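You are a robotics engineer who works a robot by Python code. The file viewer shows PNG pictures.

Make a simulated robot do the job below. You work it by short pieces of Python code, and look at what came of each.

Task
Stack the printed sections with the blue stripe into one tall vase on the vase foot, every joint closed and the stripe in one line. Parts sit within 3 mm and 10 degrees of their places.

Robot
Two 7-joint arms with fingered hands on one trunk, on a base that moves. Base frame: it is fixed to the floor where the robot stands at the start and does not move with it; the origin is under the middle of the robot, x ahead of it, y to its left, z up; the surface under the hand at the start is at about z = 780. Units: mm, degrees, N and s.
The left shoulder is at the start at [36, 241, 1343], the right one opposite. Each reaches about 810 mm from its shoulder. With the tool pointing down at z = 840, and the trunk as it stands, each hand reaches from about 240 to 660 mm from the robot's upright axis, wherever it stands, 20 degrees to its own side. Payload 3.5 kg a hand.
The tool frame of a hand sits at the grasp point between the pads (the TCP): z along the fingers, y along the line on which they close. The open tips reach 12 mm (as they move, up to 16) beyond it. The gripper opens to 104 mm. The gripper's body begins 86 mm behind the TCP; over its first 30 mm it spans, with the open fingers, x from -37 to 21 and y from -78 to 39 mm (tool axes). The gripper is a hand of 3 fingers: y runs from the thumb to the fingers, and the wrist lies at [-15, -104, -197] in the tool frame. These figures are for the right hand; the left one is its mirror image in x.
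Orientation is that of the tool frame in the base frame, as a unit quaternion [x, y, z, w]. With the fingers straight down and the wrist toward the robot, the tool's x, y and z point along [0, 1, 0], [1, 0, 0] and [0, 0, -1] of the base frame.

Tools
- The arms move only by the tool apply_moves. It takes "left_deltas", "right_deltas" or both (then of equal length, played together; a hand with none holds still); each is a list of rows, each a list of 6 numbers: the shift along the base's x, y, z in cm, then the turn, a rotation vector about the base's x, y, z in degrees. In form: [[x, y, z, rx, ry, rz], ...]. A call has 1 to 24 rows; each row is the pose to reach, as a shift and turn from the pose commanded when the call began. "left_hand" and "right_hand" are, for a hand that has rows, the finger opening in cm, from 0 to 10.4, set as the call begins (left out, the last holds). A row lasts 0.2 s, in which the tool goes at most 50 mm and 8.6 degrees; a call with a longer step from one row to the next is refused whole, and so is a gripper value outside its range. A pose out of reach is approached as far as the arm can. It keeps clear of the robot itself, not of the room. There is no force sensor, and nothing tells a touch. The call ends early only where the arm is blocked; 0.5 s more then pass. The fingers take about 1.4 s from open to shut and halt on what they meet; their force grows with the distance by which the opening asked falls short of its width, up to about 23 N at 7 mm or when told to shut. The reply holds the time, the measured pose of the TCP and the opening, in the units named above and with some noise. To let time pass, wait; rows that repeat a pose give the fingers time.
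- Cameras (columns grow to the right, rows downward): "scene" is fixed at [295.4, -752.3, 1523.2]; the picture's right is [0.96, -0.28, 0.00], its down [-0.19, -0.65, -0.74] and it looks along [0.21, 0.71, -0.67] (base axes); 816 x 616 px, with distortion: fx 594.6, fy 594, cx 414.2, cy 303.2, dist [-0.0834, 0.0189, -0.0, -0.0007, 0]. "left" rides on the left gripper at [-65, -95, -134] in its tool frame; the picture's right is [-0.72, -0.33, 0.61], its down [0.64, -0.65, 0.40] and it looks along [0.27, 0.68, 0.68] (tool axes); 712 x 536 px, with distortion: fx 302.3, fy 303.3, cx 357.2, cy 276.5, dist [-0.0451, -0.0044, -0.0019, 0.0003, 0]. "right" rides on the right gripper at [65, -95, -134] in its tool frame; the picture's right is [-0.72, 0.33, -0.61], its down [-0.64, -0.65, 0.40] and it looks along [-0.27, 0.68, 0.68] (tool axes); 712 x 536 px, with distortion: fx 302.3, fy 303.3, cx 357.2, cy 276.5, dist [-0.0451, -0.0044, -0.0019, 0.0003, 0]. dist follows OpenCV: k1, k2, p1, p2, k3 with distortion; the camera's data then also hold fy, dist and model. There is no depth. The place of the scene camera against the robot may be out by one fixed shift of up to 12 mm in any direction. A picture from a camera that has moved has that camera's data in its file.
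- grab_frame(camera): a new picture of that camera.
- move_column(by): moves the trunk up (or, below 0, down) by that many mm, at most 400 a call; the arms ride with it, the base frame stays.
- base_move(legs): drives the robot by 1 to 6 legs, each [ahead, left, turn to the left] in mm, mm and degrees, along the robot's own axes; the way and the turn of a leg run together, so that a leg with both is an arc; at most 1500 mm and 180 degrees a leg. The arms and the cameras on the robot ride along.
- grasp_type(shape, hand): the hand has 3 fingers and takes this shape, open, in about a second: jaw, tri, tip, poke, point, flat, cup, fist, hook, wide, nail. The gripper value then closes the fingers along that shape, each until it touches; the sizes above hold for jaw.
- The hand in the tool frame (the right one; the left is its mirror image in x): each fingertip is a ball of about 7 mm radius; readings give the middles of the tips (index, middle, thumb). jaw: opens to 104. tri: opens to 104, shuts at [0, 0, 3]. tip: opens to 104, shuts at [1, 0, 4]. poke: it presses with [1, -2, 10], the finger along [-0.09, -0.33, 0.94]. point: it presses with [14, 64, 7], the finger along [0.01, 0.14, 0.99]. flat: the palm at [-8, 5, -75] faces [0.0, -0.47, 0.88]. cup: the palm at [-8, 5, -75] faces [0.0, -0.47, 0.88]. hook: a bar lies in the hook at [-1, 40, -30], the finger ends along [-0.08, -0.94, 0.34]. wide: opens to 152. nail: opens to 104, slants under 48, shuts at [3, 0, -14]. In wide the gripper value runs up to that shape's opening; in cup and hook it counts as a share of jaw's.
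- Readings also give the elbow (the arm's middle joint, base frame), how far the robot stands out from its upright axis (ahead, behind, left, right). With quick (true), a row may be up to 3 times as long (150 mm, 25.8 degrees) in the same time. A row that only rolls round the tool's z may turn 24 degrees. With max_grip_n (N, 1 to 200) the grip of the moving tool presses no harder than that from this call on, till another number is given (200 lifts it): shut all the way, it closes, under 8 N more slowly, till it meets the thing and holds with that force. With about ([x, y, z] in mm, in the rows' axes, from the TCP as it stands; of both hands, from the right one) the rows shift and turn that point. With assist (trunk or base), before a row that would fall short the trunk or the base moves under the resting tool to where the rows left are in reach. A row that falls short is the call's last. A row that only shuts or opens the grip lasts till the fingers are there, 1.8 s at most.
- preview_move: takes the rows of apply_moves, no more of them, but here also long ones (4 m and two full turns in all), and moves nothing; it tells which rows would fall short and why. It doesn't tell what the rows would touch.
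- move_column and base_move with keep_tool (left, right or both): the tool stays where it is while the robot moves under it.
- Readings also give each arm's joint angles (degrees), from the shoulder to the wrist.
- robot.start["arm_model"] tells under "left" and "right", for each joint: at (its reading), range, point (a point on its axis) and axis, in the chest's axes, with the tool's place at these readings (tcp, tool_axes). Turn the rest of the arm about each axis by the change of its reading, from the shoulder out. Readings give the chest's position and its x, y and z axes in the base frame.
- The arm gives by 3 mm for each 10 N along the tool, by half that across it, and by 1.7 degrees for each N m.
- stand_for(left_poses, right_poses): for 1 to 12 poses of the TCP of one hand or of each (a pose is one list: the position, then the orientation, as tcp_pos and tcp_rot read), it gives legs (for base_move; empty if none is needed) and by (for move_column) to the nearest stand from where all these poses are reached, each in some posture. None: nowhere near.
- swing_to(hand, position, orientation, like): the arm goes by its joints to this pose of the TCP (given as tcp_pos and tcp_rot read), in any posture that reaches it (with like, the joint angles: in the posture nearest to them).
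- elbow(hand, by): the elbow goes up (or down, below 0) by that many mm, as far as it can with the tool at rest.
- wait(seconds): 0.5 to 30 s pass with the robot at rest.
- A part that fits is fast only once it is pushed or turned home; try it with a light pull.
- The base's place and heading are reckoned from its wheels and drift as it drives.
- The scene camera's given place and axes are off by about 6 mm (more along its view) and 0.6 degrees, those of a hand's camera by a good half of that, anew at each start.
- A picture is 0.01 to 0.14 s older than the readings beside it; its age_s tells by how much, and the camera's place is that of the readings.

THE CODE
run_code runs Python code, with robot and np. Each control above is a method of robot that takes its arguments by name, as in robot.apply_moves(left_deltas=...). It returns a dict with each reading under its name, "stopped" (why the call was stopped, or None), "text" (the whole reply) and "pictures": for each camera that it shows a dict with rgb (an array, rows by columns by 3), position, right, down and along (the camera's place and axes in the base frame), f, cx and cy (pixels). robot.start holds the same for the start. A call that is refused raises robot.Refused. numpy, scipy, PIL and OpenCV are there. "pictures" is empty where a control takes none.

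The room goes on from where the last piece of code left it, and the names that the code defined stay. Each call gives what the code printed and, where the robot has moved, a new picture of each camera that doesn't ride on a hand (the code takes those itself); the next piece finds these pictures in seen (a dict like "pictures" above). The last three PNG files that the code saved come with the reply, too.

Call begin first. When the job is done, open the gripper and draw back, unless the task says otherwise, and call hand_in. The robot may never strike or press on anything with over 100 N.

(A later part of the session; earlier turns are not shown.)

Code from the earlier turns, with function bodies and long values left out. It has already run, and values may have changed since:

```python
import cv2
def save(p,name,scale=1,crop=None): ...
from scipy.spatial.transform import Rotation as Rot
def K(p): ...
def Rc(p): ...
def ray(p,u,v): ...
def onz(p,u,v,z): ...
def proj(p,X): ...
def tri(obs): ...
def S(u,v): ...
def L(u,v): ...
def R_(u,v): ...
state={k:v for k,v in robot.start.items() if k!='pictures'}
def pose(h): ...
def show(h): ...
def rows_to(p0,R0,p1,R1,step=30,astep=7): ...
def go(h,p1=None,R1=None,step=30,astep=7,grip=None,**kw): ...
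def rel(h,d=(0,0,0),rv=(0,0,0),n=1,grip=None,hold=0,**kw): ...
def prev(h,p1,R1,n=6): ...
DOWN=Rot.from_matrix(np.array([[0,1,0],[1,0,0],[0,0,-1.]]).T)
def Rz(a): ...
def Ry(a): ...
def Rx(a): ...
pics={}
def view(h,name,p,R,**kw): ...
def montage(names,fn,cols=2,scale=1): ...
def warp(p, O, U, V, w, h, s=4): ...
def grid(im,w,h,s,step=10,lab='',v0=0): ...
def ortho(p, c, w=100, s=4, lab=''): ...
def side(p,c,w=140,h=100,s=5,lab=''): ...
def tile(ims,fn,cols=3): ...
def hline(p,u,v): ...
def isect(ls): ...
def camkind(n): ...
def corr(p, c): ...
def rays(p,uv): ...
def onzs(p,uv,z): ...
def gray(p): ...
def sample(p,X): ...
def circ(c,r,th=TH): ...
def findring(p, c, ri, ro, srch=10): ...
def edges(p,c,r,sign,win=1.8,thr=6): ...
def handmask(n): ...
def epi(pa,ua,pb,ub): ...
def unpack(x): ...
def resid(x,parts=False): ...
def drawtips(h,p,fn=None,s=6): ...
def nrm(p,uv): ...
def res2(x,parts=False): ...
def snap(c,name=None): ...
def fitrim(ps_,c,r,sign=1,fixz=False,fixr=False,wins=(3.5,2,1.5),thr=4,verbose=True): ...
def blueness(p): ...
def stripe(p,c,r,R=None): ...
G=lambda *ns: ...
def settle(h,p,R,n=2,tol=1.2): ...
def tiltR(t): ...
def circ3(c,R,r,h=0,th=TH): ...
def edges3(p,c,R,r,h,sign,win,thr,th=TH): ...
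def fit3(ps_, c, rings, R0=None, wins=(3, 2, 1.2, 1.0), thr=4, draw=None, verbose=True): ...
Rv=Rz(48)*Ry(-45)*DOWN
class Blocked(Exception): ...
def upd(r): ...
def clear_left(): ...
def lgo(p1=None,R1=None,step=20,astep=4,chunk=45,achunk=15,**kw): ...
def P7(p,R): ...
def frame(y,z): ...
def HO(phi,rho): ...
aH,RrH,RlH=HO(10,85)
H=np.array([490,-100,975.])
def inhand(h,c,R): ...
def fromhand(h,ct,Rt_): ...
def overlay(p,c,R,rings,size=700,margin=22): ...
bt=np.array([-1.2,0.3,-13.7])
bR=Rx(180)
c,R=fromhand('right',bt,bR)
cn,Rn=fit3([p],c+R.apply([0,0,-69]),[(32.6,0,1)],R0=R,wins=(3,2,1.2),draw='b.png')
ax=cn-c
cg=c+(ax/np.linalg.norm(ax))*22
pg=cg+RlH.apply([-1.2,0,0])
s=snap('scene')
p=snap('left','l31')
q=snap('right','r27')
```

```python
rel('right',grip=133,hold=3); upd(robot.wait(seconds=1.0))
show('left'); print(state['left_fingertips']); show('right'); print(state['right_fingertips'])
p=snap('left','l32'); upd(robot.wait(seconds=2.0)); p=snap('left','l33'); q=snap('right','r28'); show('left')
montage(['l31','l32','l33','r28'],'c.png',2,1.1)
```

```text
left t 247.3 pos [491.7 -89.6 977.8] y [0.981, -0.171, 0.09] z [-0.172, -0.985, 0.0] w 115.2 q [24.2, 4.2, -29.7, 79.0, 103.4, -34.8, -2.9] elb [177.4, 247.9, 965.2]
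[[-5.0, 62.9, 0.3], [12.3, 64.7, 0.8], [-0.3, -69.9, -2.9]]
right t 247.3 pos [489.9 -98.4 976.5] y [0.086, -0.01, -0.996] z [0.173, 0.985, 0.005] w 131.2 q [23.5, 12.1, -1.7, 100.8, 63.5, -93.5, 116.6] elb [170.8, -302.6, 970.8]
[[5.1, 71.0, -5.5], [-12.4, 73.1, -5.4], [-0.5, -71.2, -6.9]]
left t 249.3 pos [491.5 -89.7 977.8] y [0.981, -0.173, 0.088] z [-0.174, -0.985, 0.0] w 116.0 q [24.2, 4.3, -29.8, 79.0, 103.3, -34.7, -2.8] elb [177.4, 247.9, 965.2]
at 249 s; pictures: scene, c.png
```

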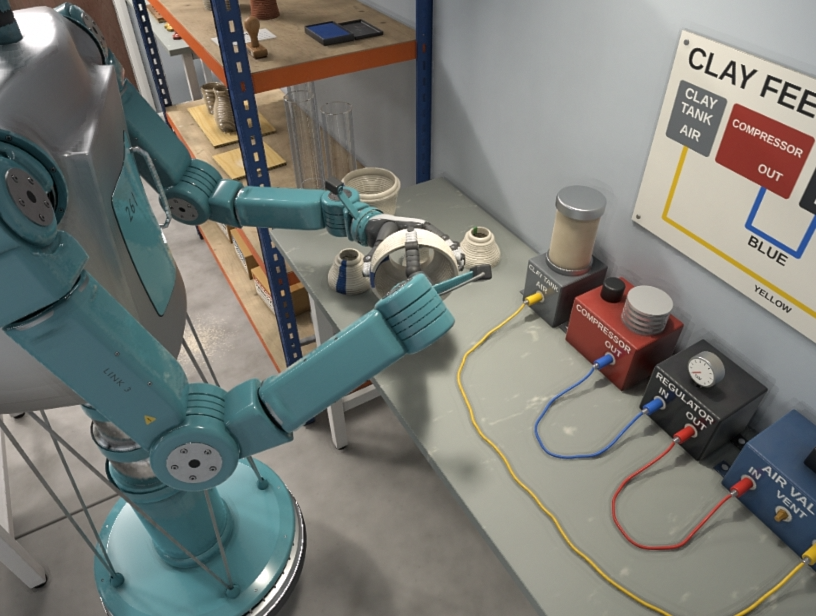

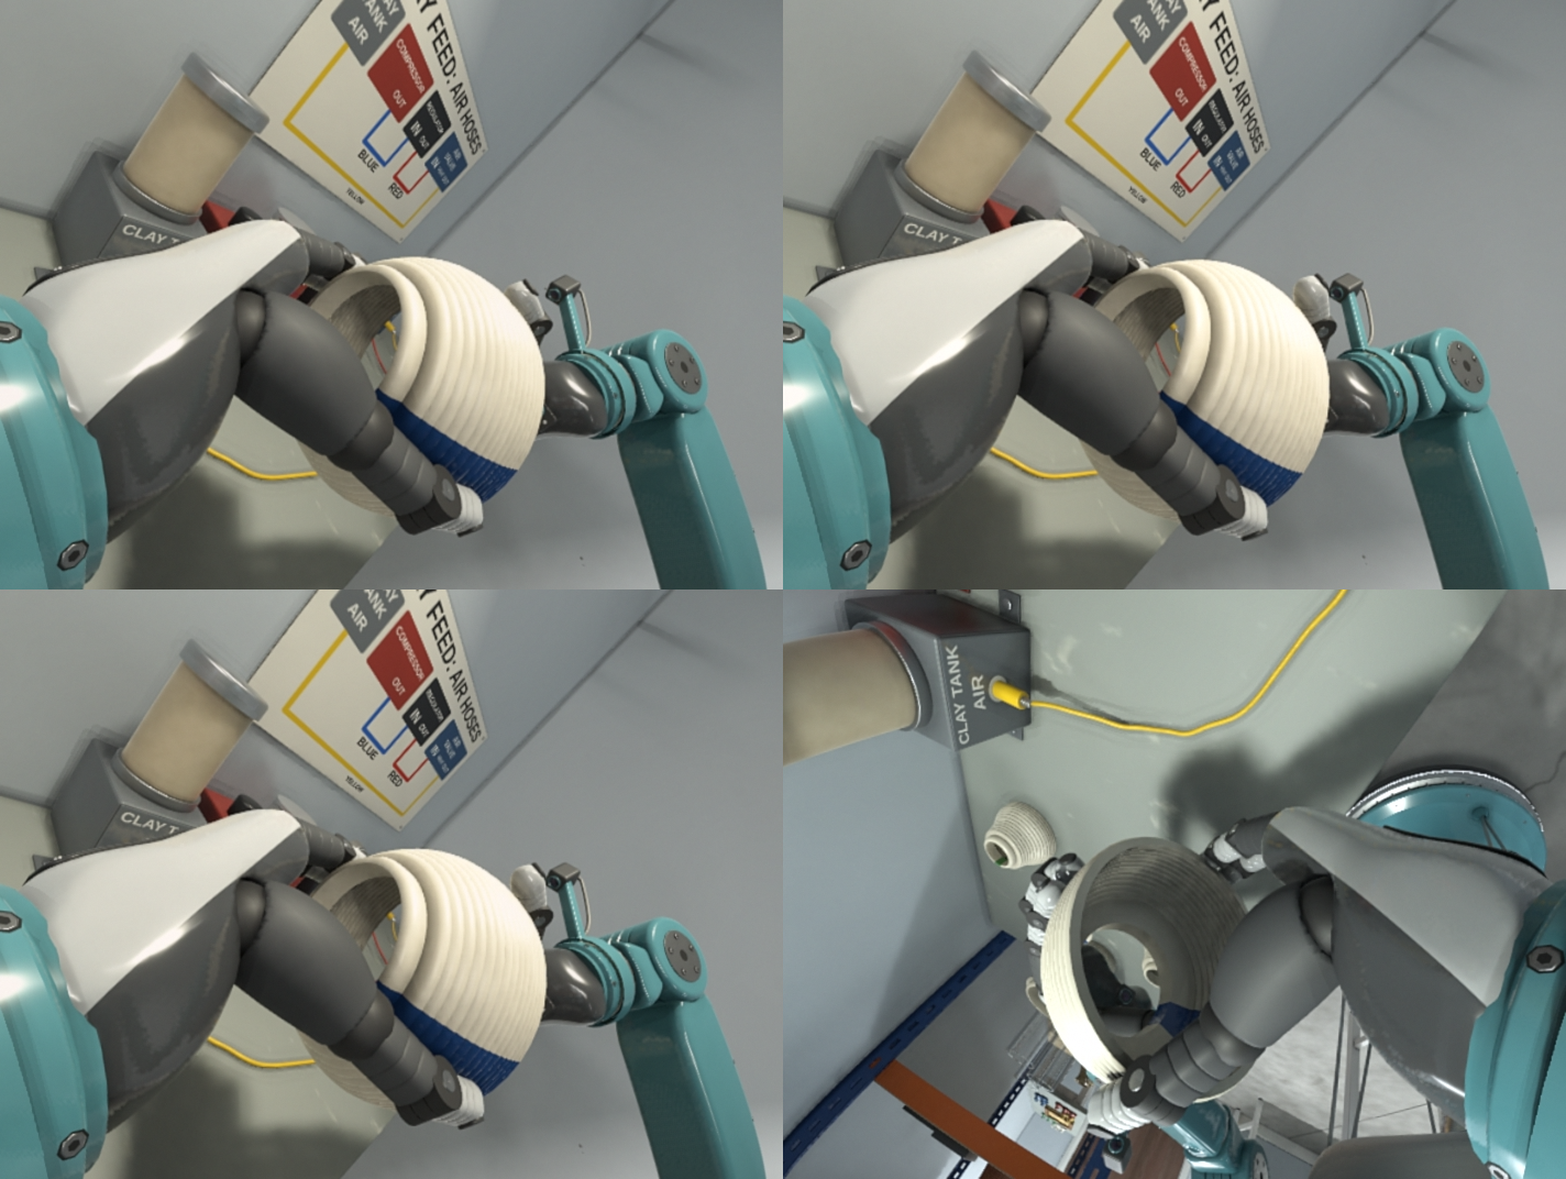

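```python
rel('right',grip=141,hold=3); upd(robot.wait(seconds=1.0)); p=snap('left','l34'); show('left')
def dimg(a,b,box=(330,225,500,450)):
    A=gray(pics[a])[box[1]:box[3],box[0]:box[2]].astype('f4');B=gray(pics[b])[box[1]:box[3],box[0]:box[2]].astype('f4')
    return np.round(cv2.phaseCorrelate(A,B,cv2.createHanningWindow(A.shape[::-1],cv2.CV_32F))[0],2)
print(dimg('l31','l32'),dimg('l32','l33'),dimg('l33','l34'))
if np.abs(dimg('l33','l34')).max()<1.5:
    rel('right',grip=152,hold=2)
    rel('right',-aH*25,n=4,hold=3); p=snap('left','l35'); print(dimg('l34','l35')); show('left')
    montage(['l34','l35'],'c.png',2,1.1)
```

```text
left t 251.5 pos [491.3 -89.9 977.9] y [0.981, -0.172, 0.093] z [-0.173, -0.985, 0.001] w 115.4 q [24.2, 4.2, -29.7, 79.0, 103.4, -34.8, -3.0] elb [175.0, 252.0, 966.4]
[0.89 2.64] [-0.63  0.22] [0.09 0.97]
[0.5  0.75]
left t 254.0 pos [491.3 -89.9 977.9] y [0.981, -0.172, 0.093] z [-0.173, -0.985, 0.001] w 115.7 q [24.2, 4.2, -29.7, 79.0, 103.4, -34.8, -3.0] elb [175.0, 252.0, 966.4]
at 254 s; pictures: scene, c.png
```

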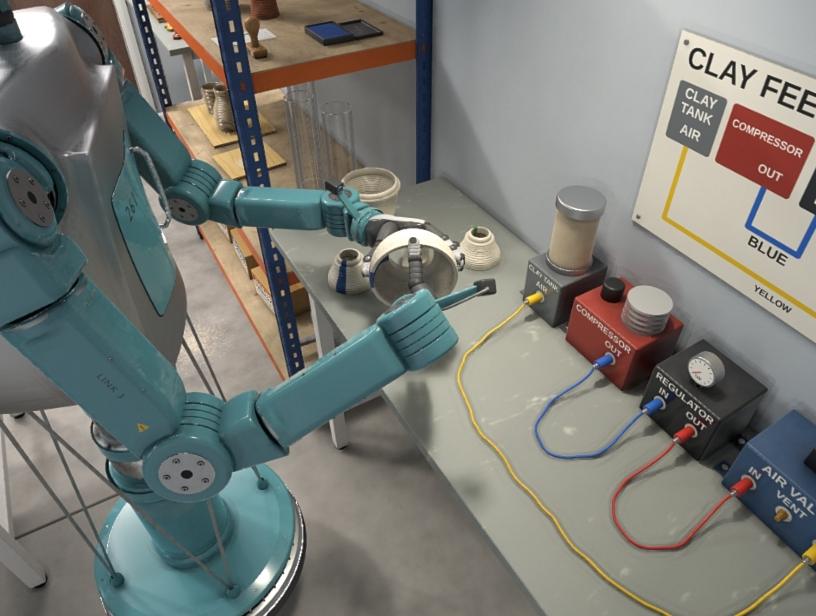

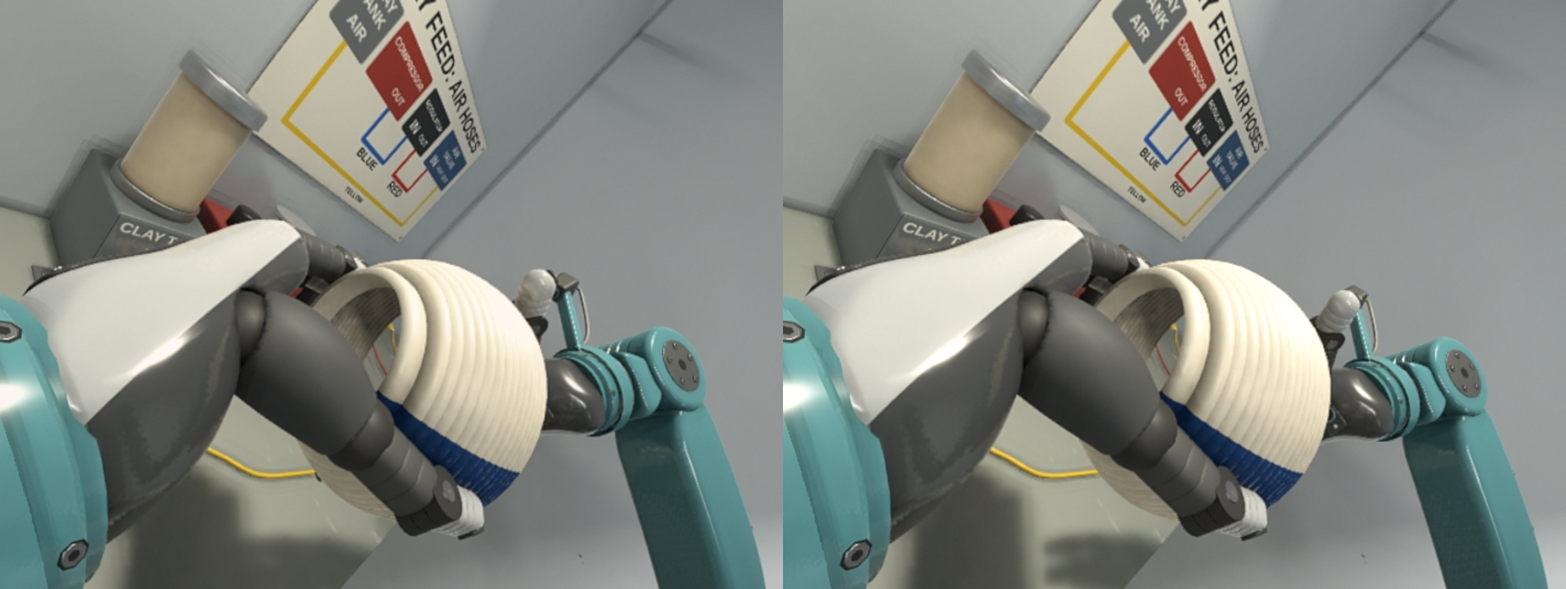

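```python
rel('right',-aH*110+[0,0,10],n=4)
Ld=Rz(-10)*DOWN
_,R0=pose('left'); rv=(Ld*R0.inv()).as_rotvec()
go('left',[500,-65,890],Rot.from_rotvec(rv*0.5)*R0,step=12,astep=4); show('left')
go('left',[505,-40,830],Ld,step=10,astep=4); show('left'); print(state['left_fingertips'])
p=snap('left','l36'); print(dimg('l35','l36')); s=snap('scene','s7'); q=snap('right','r29')
montage(['l36','r29'],'c.png',2,1.1)
t,_=pose('left')
tile([side(pics[n],[t[0],t[1],840],180,150,4.5) for n in('r29','s7')],'a.png',2)
```

```text
left t 258.1 pos [501.1 -63.3 889. ] y [0.981, -0.191, 0.04] z [-0.108, -0.701, -0.705] w 115.7 q [33.6, 13.0, -45.3, 89.0, 39.5, -43.4, 44.5] elb [212.9, 289.5, 987.8]
left t 261.2 pos [504.7 -41.6 831.9] y [0.984, -0.176, 0.003] z [0.003, -0.0, -1.0] w 115.6 q [42.9, 1.6, -60.2, 80.5, 4.5, -74.1, 51.2] elb [249.6, 224.5, 1011.9]
[[-6.1, 62.5, 0.1], [10.9, 62.8, 1.8], [-1.4, -69.9, -3.4]]
[-7.07  4.52]
at 261 s; pictures: scene, c.png, a.png
```

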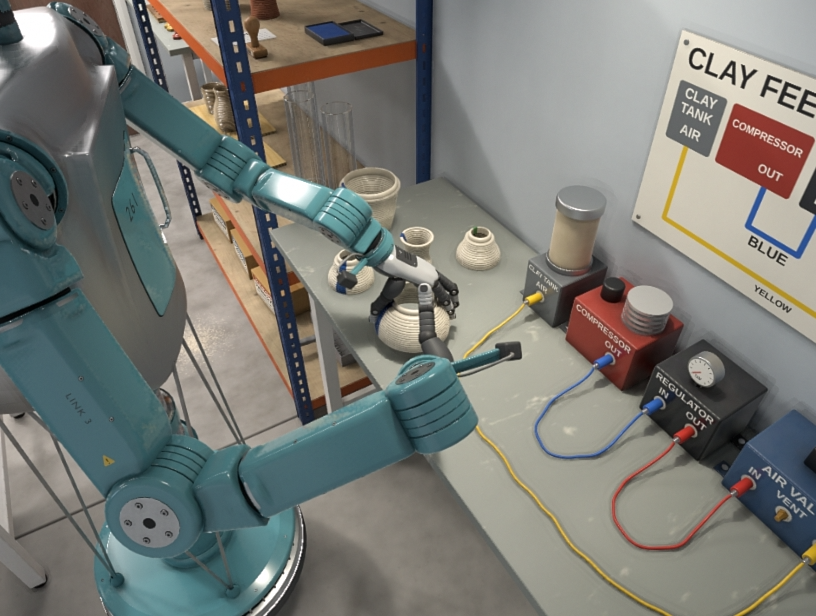

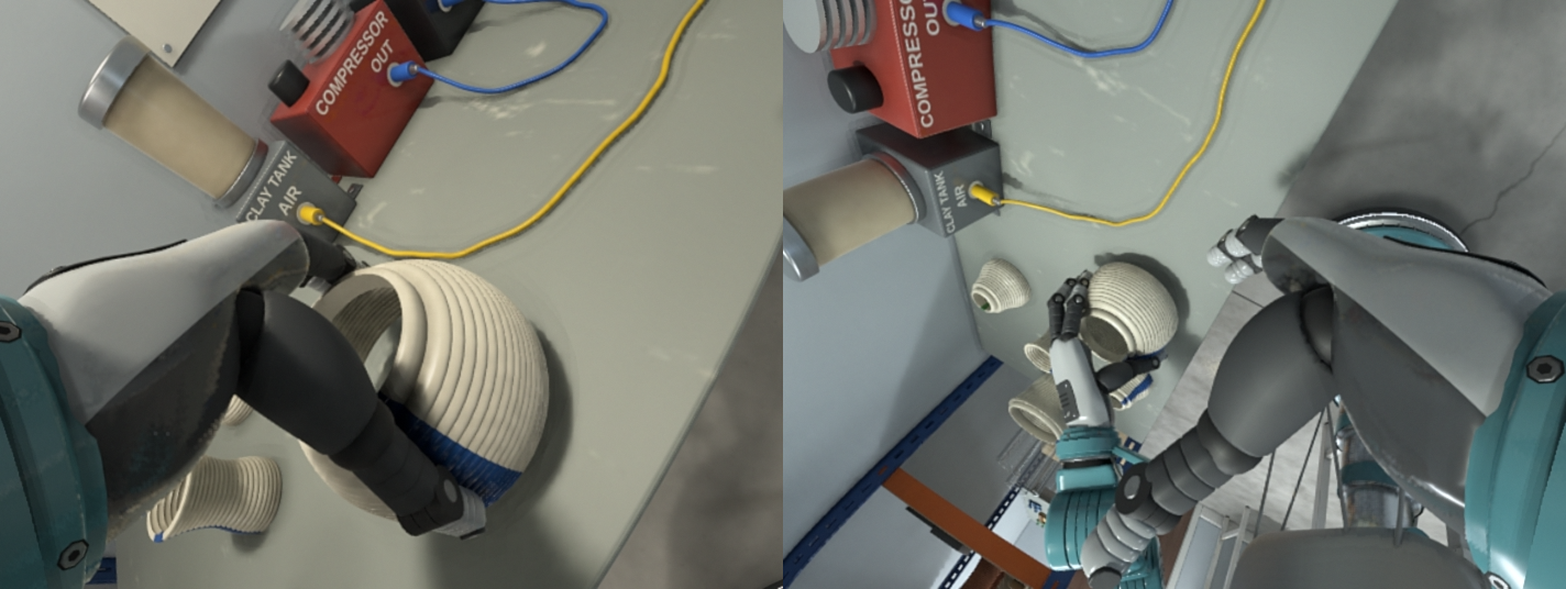

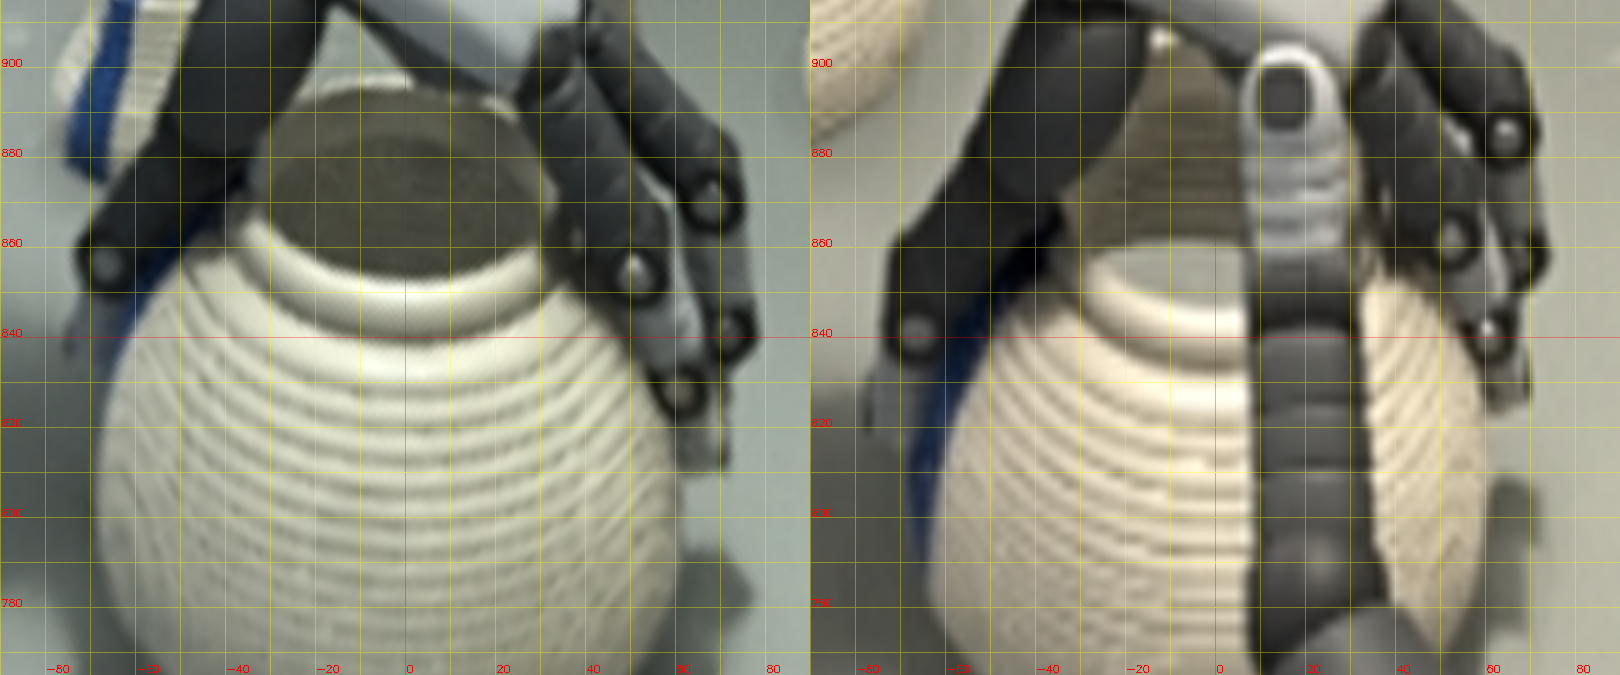

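```python
rel('left',(0,0,-17),n=5); rel('left',(0,0,-8),n=5,hold=2); show('left')
q=snap('right','r30')
rel('left',grip=150,hold=3)
rel('left',(0,0,85),n=7); show('left')
p=snap('left','l37'); s=snap('scene','s8'); q=snap('right','r31')
bowl2=fitrim(G('l37','r31'),[501,-41,849.5],32.6); print([stripe(x,bowl2,bowl2[3]+1.5) for x in G('l37','r31')])
montage(['l37','r31'],'c.png',2,1.1)
```

```text
left t 264.0 pos [505.2 -41.9 809.2] y [0.984, -0.176, 0.003] z [0.003, -0.0, -1.0] w 114.8 q [41.6, 0.9, -60.8, 76.4, 3.0, -70.1, 51.9] elb [244.6, 219.4, 1004.8]
left t 268.5 pos [506.1 -41.3 893.8] y [0.984, -0.176, 0.002] z [0.001, -0.002, -1.0] w 150.6 q [46.6, 1.7, -57.7, 88.2, 7.8, -84.0, 49.3] elb [267.1, 223.4, 1025.1]
rim [500.26 -41.19 849.64  33.82] n [77, 89] med 0.2
[(np.float64(177.2), 27.0), (np.float64(178.5), 29.5)]
at 268 s; pictures: scene, c.png
```

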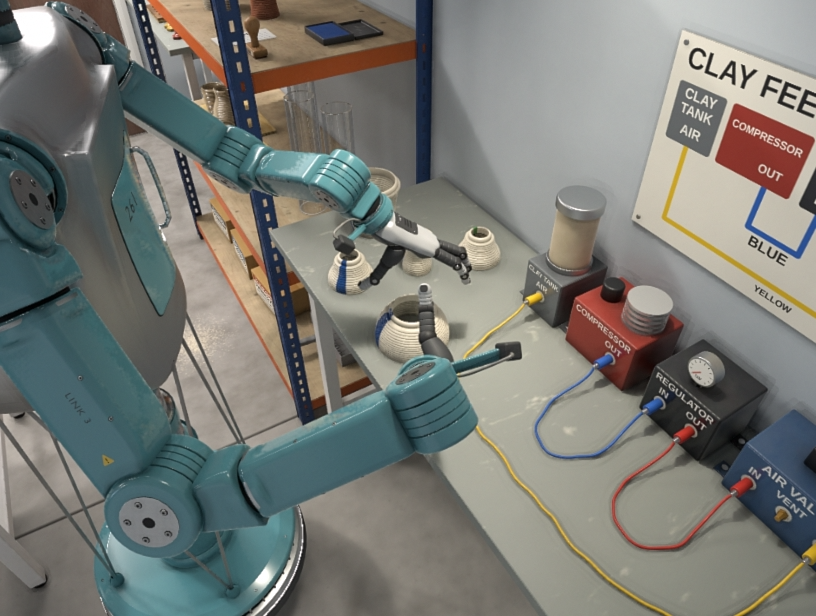

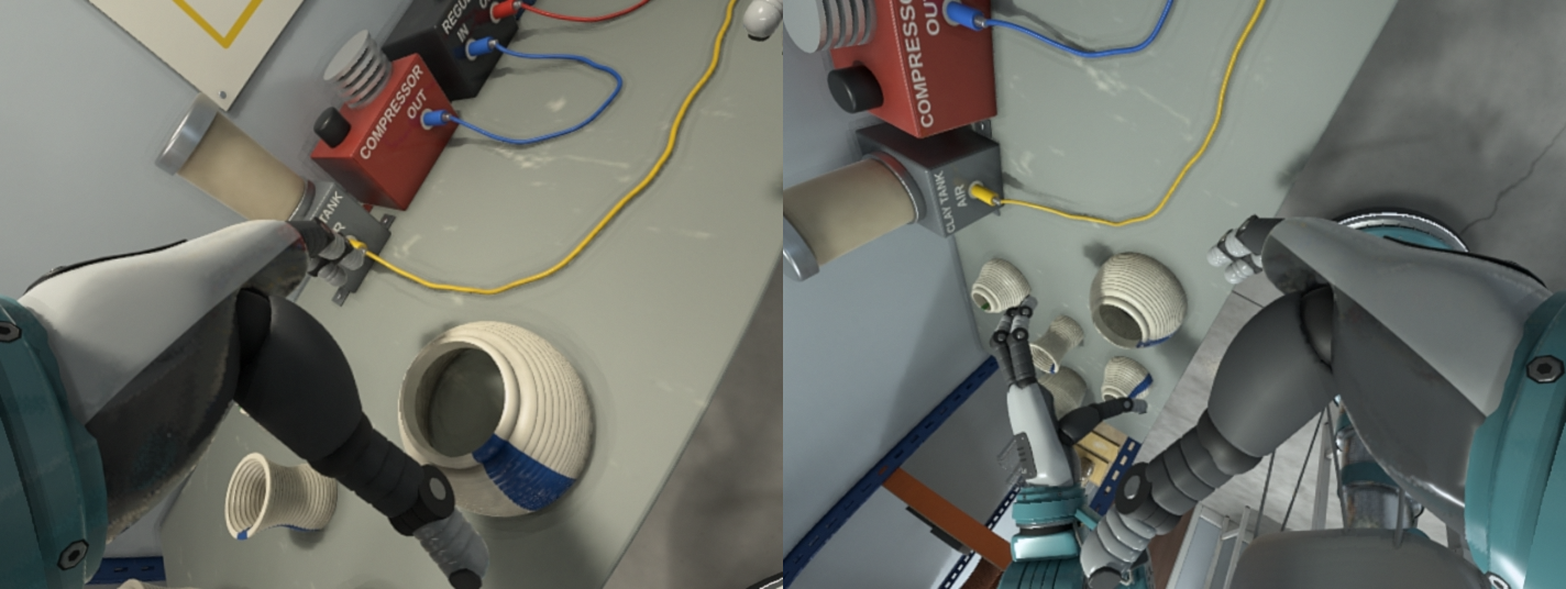

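```python
Lb=Rz(-5)*DOWN
pg=np.array([500.4,-41.2,0])+Lb.apply([-1.2,0,0])
go('left',pg+[0,0,850],Lb,step=15,grip=152); 
p=snap('left','l38'); print(fitrim([p],bowl2[:3],33.3,fixz=True))
go('left',pg+[0,0,801],Lb,step=8); show('left')
rel('left',grip=136,hold=1)
rel('left',grip=100,hold=8,max_grip_n=20); show('left'); print(state['left_fingertips'])
p=snap('left','l39')
rel('left',(0,0,20),n=5,hold=4); show('left'); print(state['left_fingertips'])
p=snap('left','l40'); q=snap('right','r32'); s=snap('scene'); print(dimg('l39','l40'))
t,_=pose('left'); c,R=fit3([p,q],t+[0,0,47],[(33.5,0,1)],draw='b.png')
tile([side(x,[t[0],t[1],840],180,150,4.5) for x in(q,s)],'a.png',2)
```

```text
rim [500.43 -41.46 849.64  33.92] n [56] med 0.1
[500.43 -41.46 849.64  33.92]
left t 271.2 pos [499.2 -41.7 800.4] y [0.996, -0.086, -0.003] z [-0.003, 0.0, -1.0] w 151.8 q [40.9, -0.5, -61.6, 75.4, -0.2, -72.5, 57.7] elb [239.1, 211.2, 1006.1]
left t 276.6 pos [500.2 -41.9 801.9] y [0.997, -0.083, 0.006] z [0.006, -0.0, -1.0] w 121.0 q [40.8, -0.3, -61.7, 75.9, -0.6, -72.5, 58.0] elb [240.8, 210.1, 1004.4]
[[-6.2, 66.1, -2.0], [10.3, 66.1, -1.6], [-0.5, -66.8, -2.5]]
left t 278.5 pos [501.4 -42.4 821.5] y [0.997, -0.083, -0.001] z [-0.001, 0.001, -1.0] w 119.3 q [41.6, 0.0, -60.6, 78.9, 0.7, -76.0, 56.6] elb [245.5, 217.0, 1005.1]
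[[-6.2, 66.1, -2.0], [10.6, 65.4, -0.3], [-0.5, -66.8, -2.5]]
[0.28 2.5 ]
fit3 c [502.29 -39.87 866.36] axis [-0.023, -0.005, 1.0] n [35, 49] med 0.14
at 279 s; pictures: scene, b.png, a.png
```

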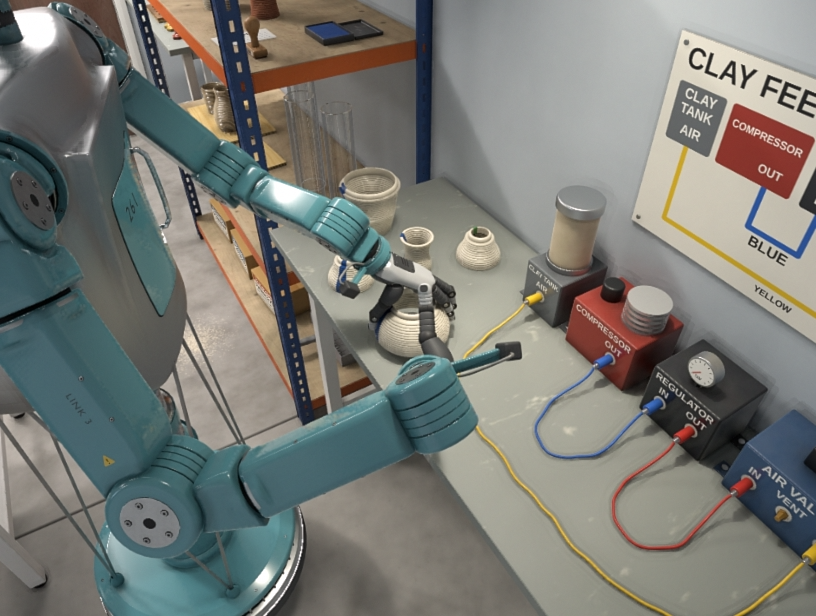

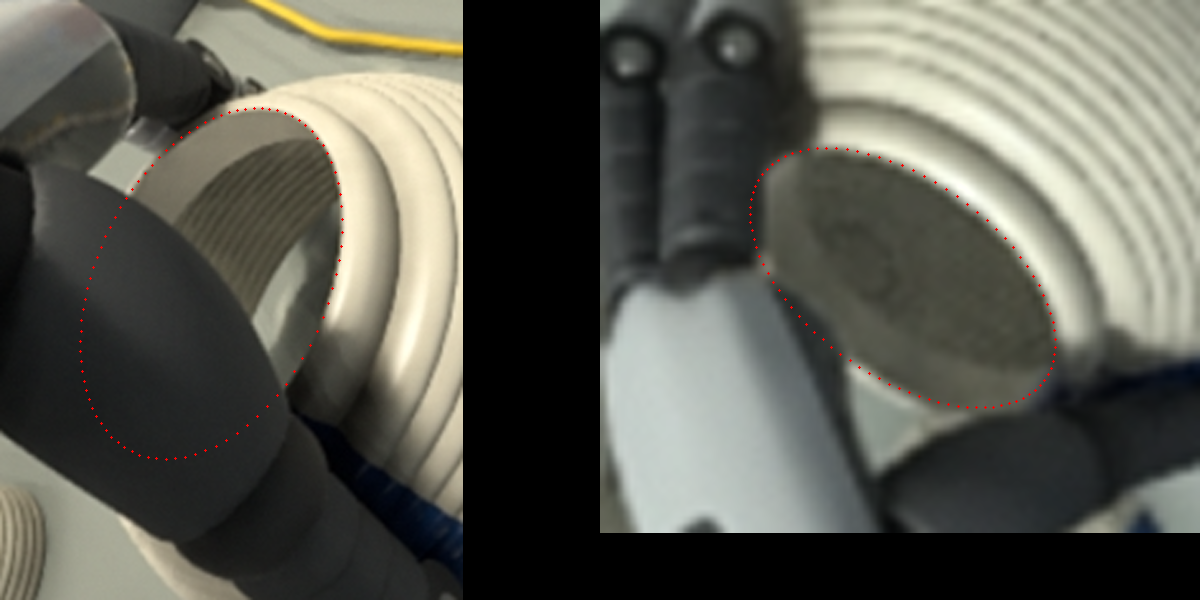

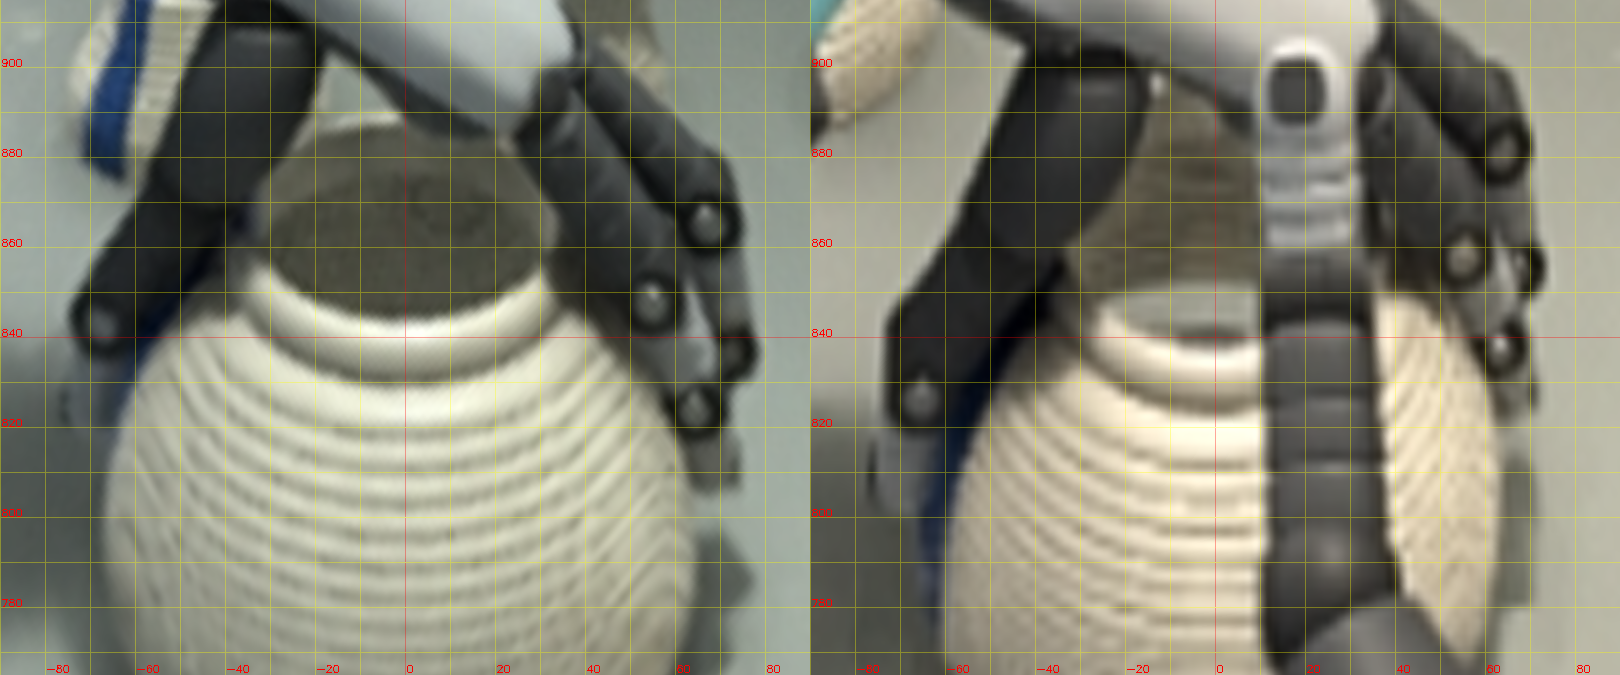

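```python
lgo([495,-30,905],Lb,step=12)
upd(robot.move_column(by=70,keep_tool='both'))
lgo([490,150,950],Rz(0)*DOWN,step=15)
upd(robot.elbow(hand='left',by=-30))
lgo([511.8,306,950],Rz(2)*DOWN,step=12,chunk=35)
lgo([511.8,306,933],Rz(2)*DOWN,step=8)
p=snap('left','l41'); print(dimg('l40','l41'))
upd(robot.grasp_type(shape='jaw',hand='right'))
go('right',[480,-180,960],Rz(0)*Ry(-20)*DOWN); show('right')
go('right',[470,-100,950],Rz(25)*Ry(-35)*DOWN); show('right')
```

```text
clear 216 left t 281.1 pos [494.4 -30.2 904. ] y [0.996, -0.095, -0.001] z [-0.001, -0.001, -1.0] w 119.2 q [45.8, 2.5, -57.3, 93.2, 5.9, -90.2, 53.3] elb [261.9, 229.2, 1023.1]
elbow lowered [186.4, 312.8, 1061.5]
clear 139 left t 289.2 pos [491.1 150.5 950. ] y [1.0, 0.0, -0.003] z [-0.003, 0.003, -1.0] w 118.9 q [27.9, 21.8, -36.3, 107.0, 9.6, -84.1, 39.5] elb [179.5, 334.9, 1064.6]
elbow lowered [146.0, 285.3, 1033.4]
clear 125 left t 296.0 pos [512.1 306.9 949.6] y [0.999, 0.033, -0.007] z [-0.007, 0.001, -1.0] w 119.6 q [19.3, 16.3, 0.3, 102.1, 14.3, -81.2, 4.8] elb [144.1, 322.3, 1044.4]
elbow lowered [150.2, 302.1, 1042.9]
clear 131 left t 297.9 pos [510.2 305.5 935.3] y [1.0, 0.031, 0.001] z [0.001, 0.001, -1.0] w 119.0 q [17.8, 13.5, 2.3, 100.6, 12.4, -78.3, 2.0] elb [143.4, 311.3, 1036.8]
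[-1.27 -1.1 ]
right t 303.3 pos [ 479.9 -178.7  959.9] y [0.938, 0.001, 0.345] z [0.345, 0.009, -0.938] w 103.0 q [18.0, 35.6, -42.1, 119.1, -8.1, -66.4, 55.9] elb [128.1, -399.3, 1073.7]
right t 304.9 pos [ 470.3 -100.1  950.5] y [0.743, 0.341, 0.576] z [0.525, 0.236, -0.817] w 103.0 q [14.4, 36.7, -47.7, 113.1, -19.8, -32.8, 56.1] elb [111.8, -400.7, 1067.7]
at 305 s; pictures: scene
```

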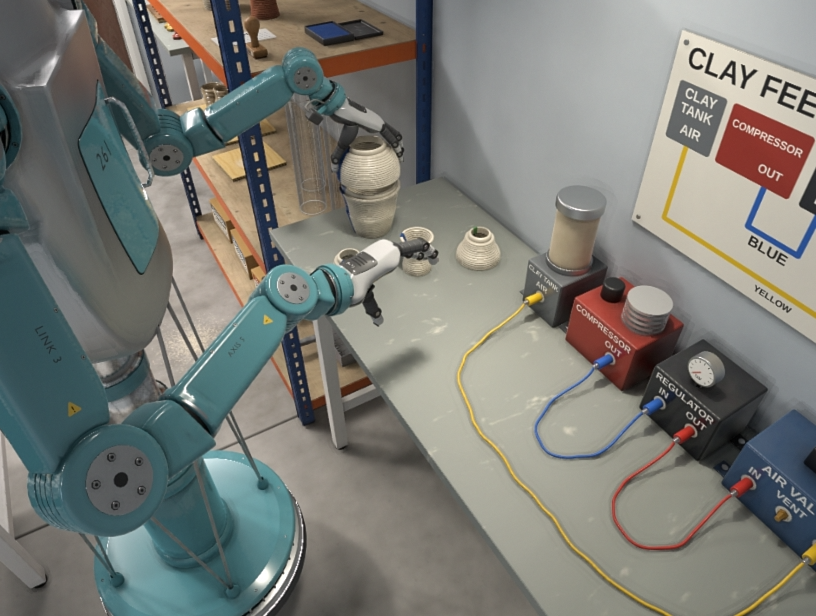

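```python
view('right','r33',[505,75,900],Rv)
p=snap('left','l42'); s=snap('scene','s9')
t,_=pose('left'); c,R=fit3([p,s],t+[1,1,45],[(33.5,0,1)],draw='b.png'); print('bottom',c+R.apply([0,0,-69]))
tile([side(x,[511.8,306,920],170,160,5) for x in G('r33','s9')],'a.png',2)
tile([ortho(p,[511.8,306,908],160,5)],'c.png',1)
```

```text
right t 307.4 pos [506.3  70.6 903.2] y [0.469, 0.529, 0.707] z [0.47, 0.529, -0.707] w 103.0 q [26.8, 11.5, -53.8, 72.5, -24.6, 4.4, 50.0] elb [175.9, -278.0, 1045.4]
fit3 c [510.71 306.04 982.56] axis [-0.015, 0.006, 1.0] n [39, 39] med 0.05
bottom [511.78 305.59 913.57]
at 307 s; pictures: scene, b.png, a.png, c.png
```

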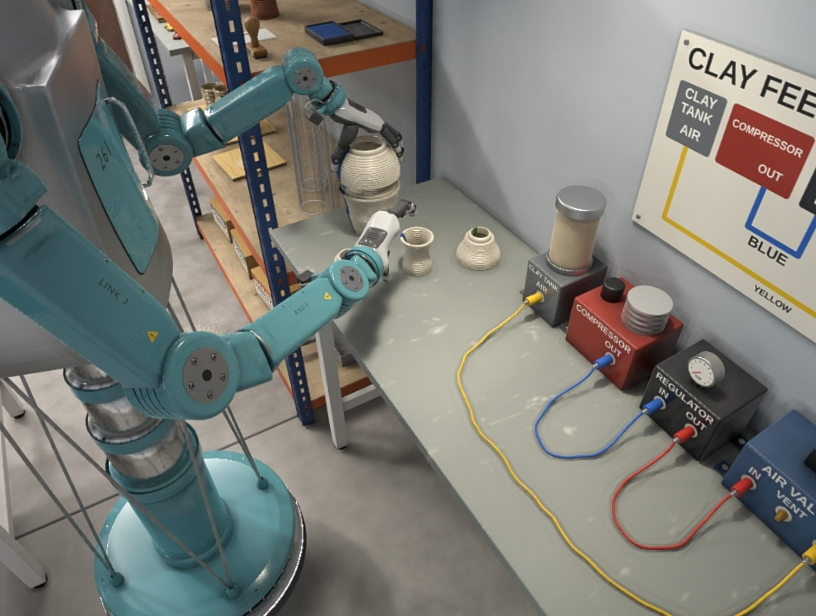

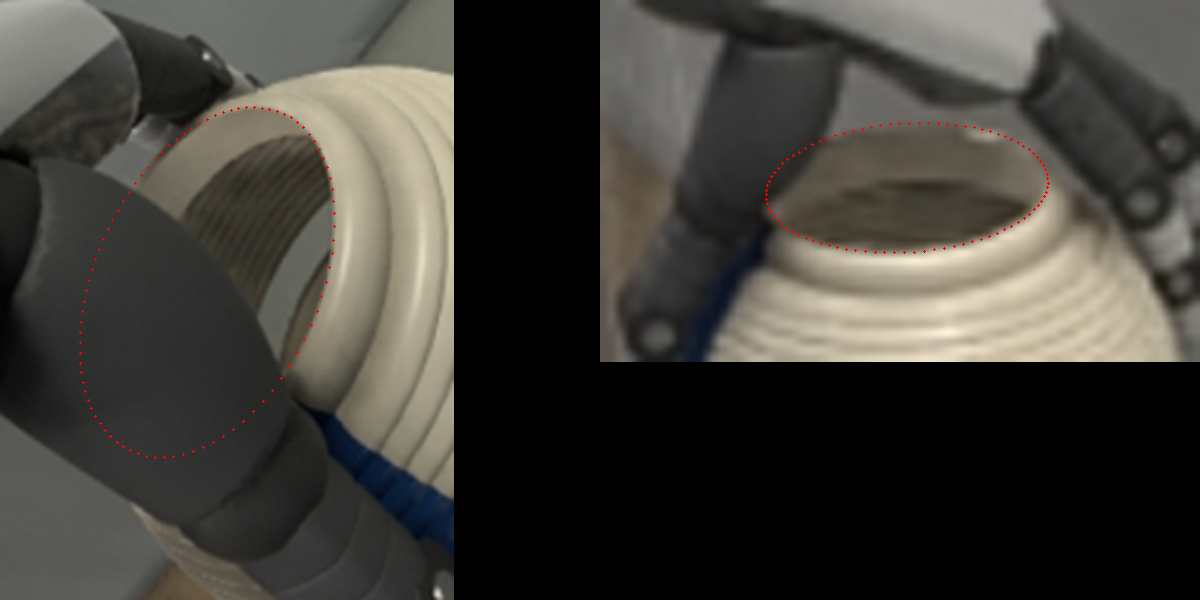

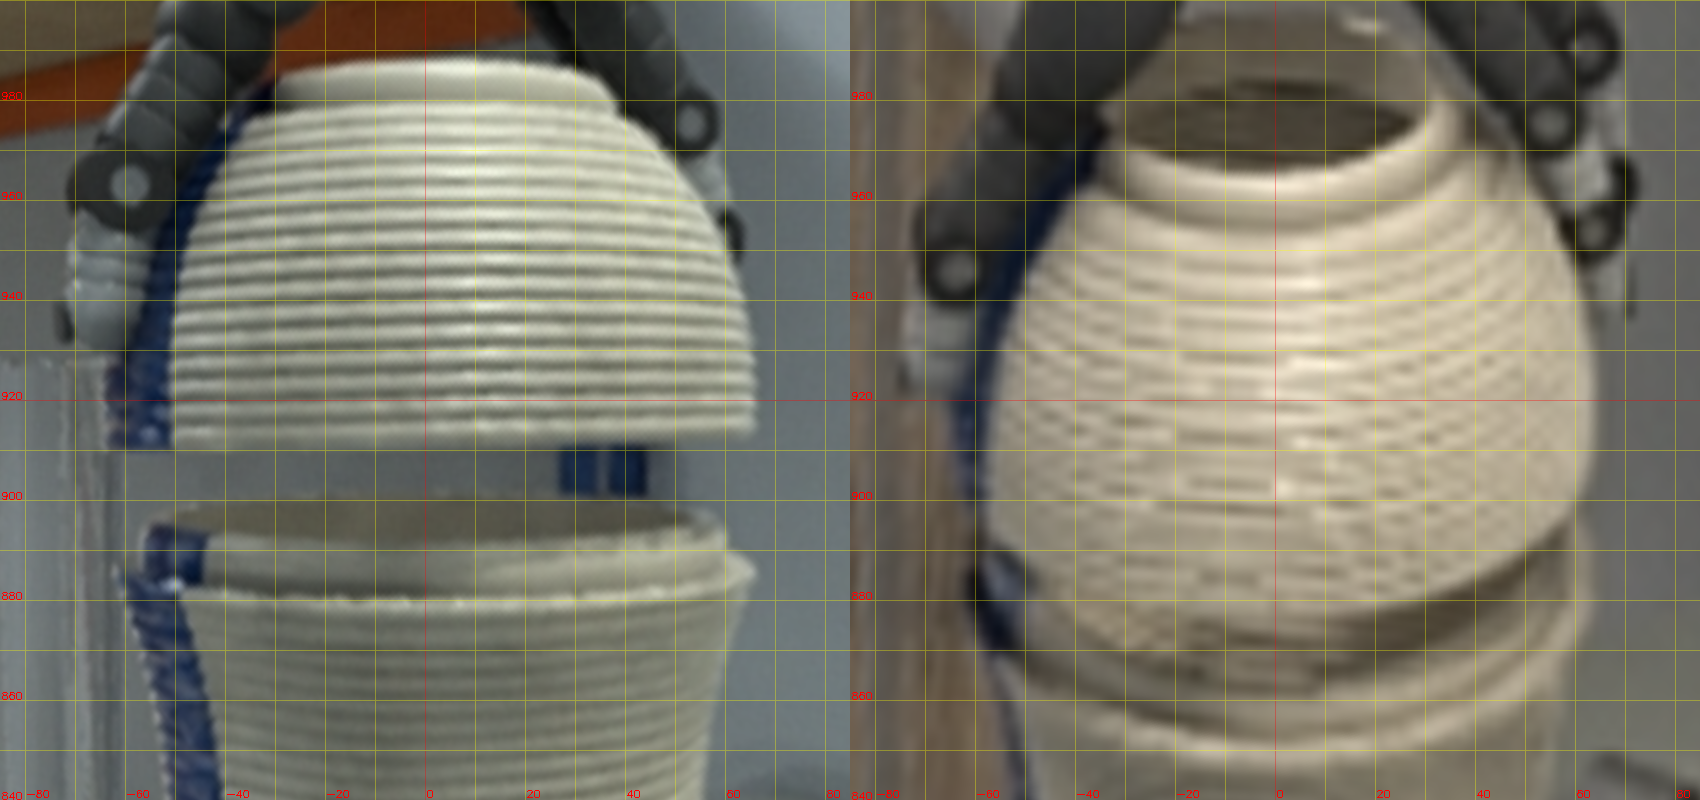

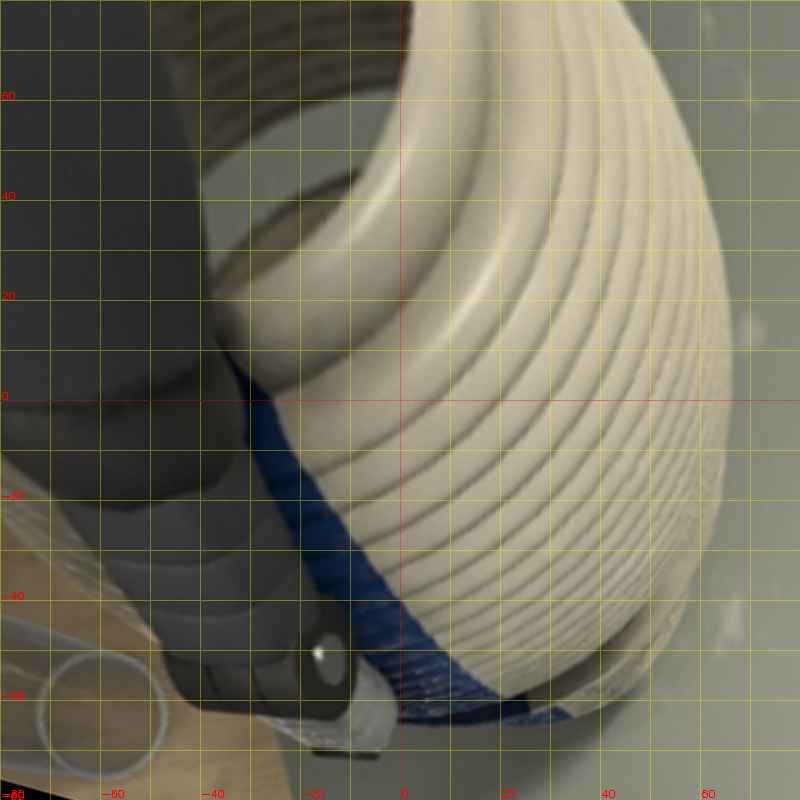

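```python
rel('left',(0.9,0.2,-13),(0.35,0.95,1.0),n=6,hold=2,about=[1,0,-23]); show('left')
p=snap('left','l43'); s=snap('scene','s10'); q=snap('right','r34')
t,_=pose('left'); c,R=fit3([p,s],t+[1,0,47],[(33.5,0,1)]); print('bottom',c+R.apply([0,0,-69]))
tile([side(q,[511.8,306,900],160,110,5),ortho(p,[511.8,306,892],160,5)],'a.png',2)
```

```text
left t 309.0 pos [512.4 306.6 920.1] y [0.999, 0.051, -0.017] z [-0.017, 0.005, -1.0] w 118.9 q [18.1, 12.9, 1.8, 97.9, 10.9, -77.0, 2.7] elb [143.5, 308.6, 1038.3]
fit3 c [513.55 307.84 967.58] axis [0.006, 0.003, 1.0] n [37, 37] med 0.07
bottom [513.15 307.61 898.58]
at 309 s; pictures: scene, a.png
```

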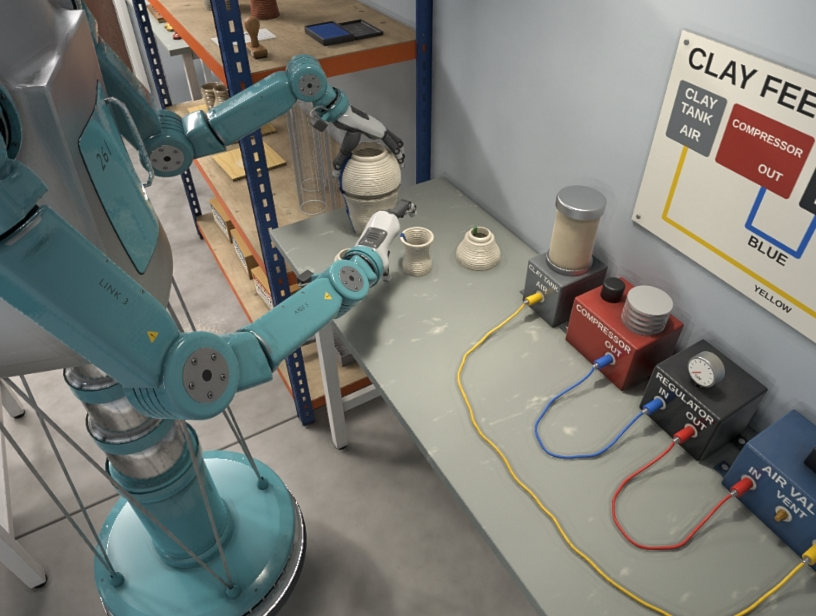

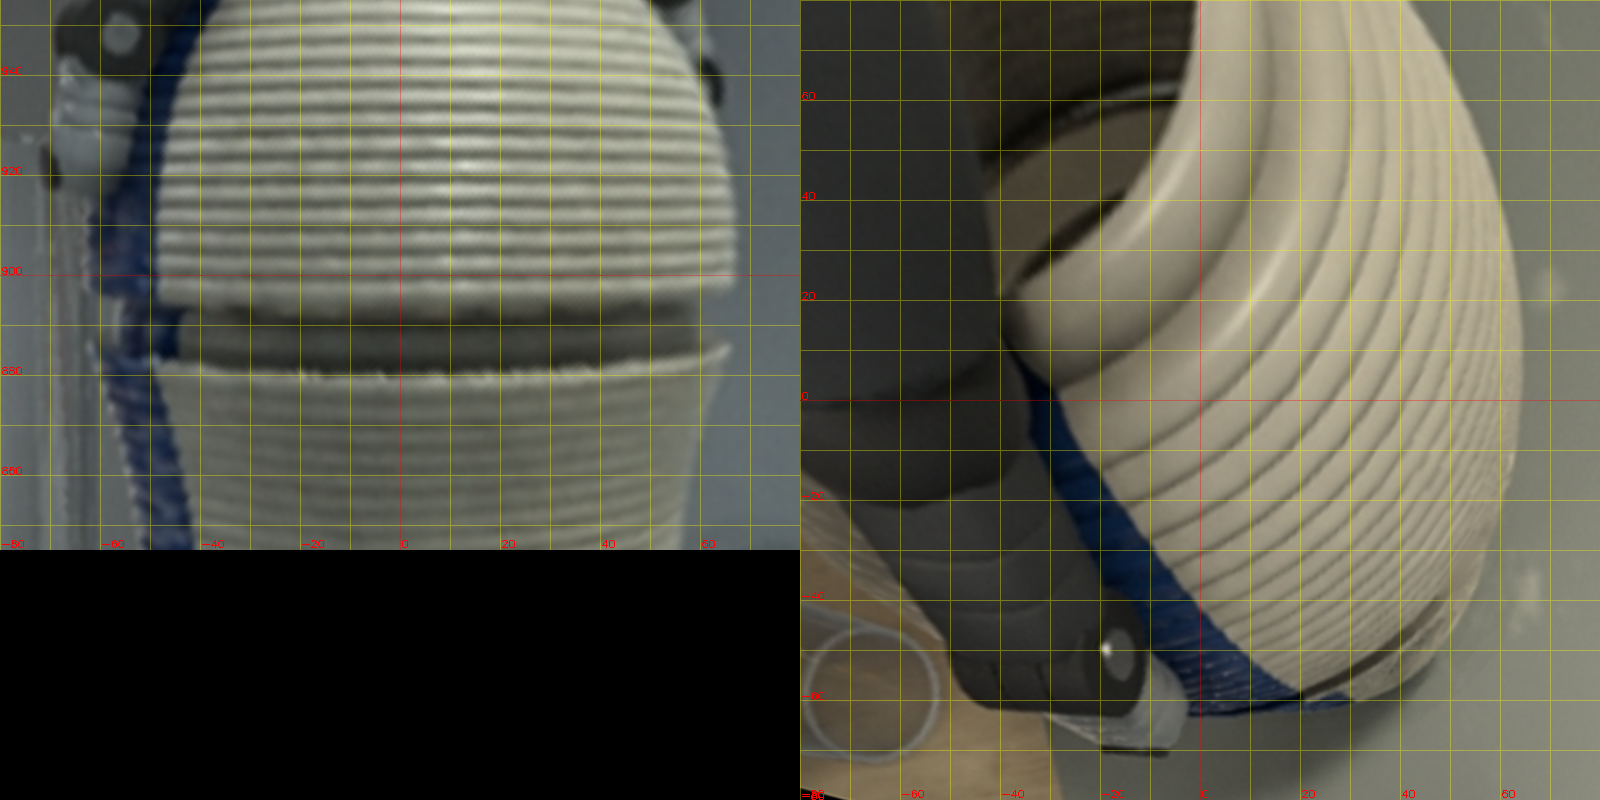

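```python
rel('left',(-0.8,-0.7,-2),n=2,hold=1)
rel('left',(0,0,-6),n=4,hold=2); show('left'); q1=snap('right')
rel('left',(0,0,-4.5),n=3,hold=2); show('left'); q2=snap('right','r35')
p=snap('left','l44'); s=snap('scene','s11')
t,_=pose('left'); c,R=fit3([p,s],t+[1,0,47],[(33.5,0,1)])
tile([side(x,[511.8,306,890],160,130,5) for x in(q1,q2)],'a.png',2)
```

```text
left t 311.0 pos [511.  308.3 914.5] y [0.999, 0.051, -0.017] z [-0.017, 0.005, -1.0] w 118.9 q [17.4, 12.9, 1.8, 97.3, 11.0, -75.7, 2.5] elb [142.1, 311.1, 1033.3]
left t 312.1 pos [511.2 307.5 910.8] y [0.999, 0.048, -0.007] z [-0.007, 0.007, -1.0] w 119.0 q [17.0, 12.8, 1.8, 97.1, 10.9, -74.7, 2.4] elb [139.2, 307.8, 1036.3]
fit3 c [512.99 307.45 958.4 ] axis [-0.021, -0.024, 0.999] n [38, 47] med 0.07
at 312 s; pictures: scene, a.png
```

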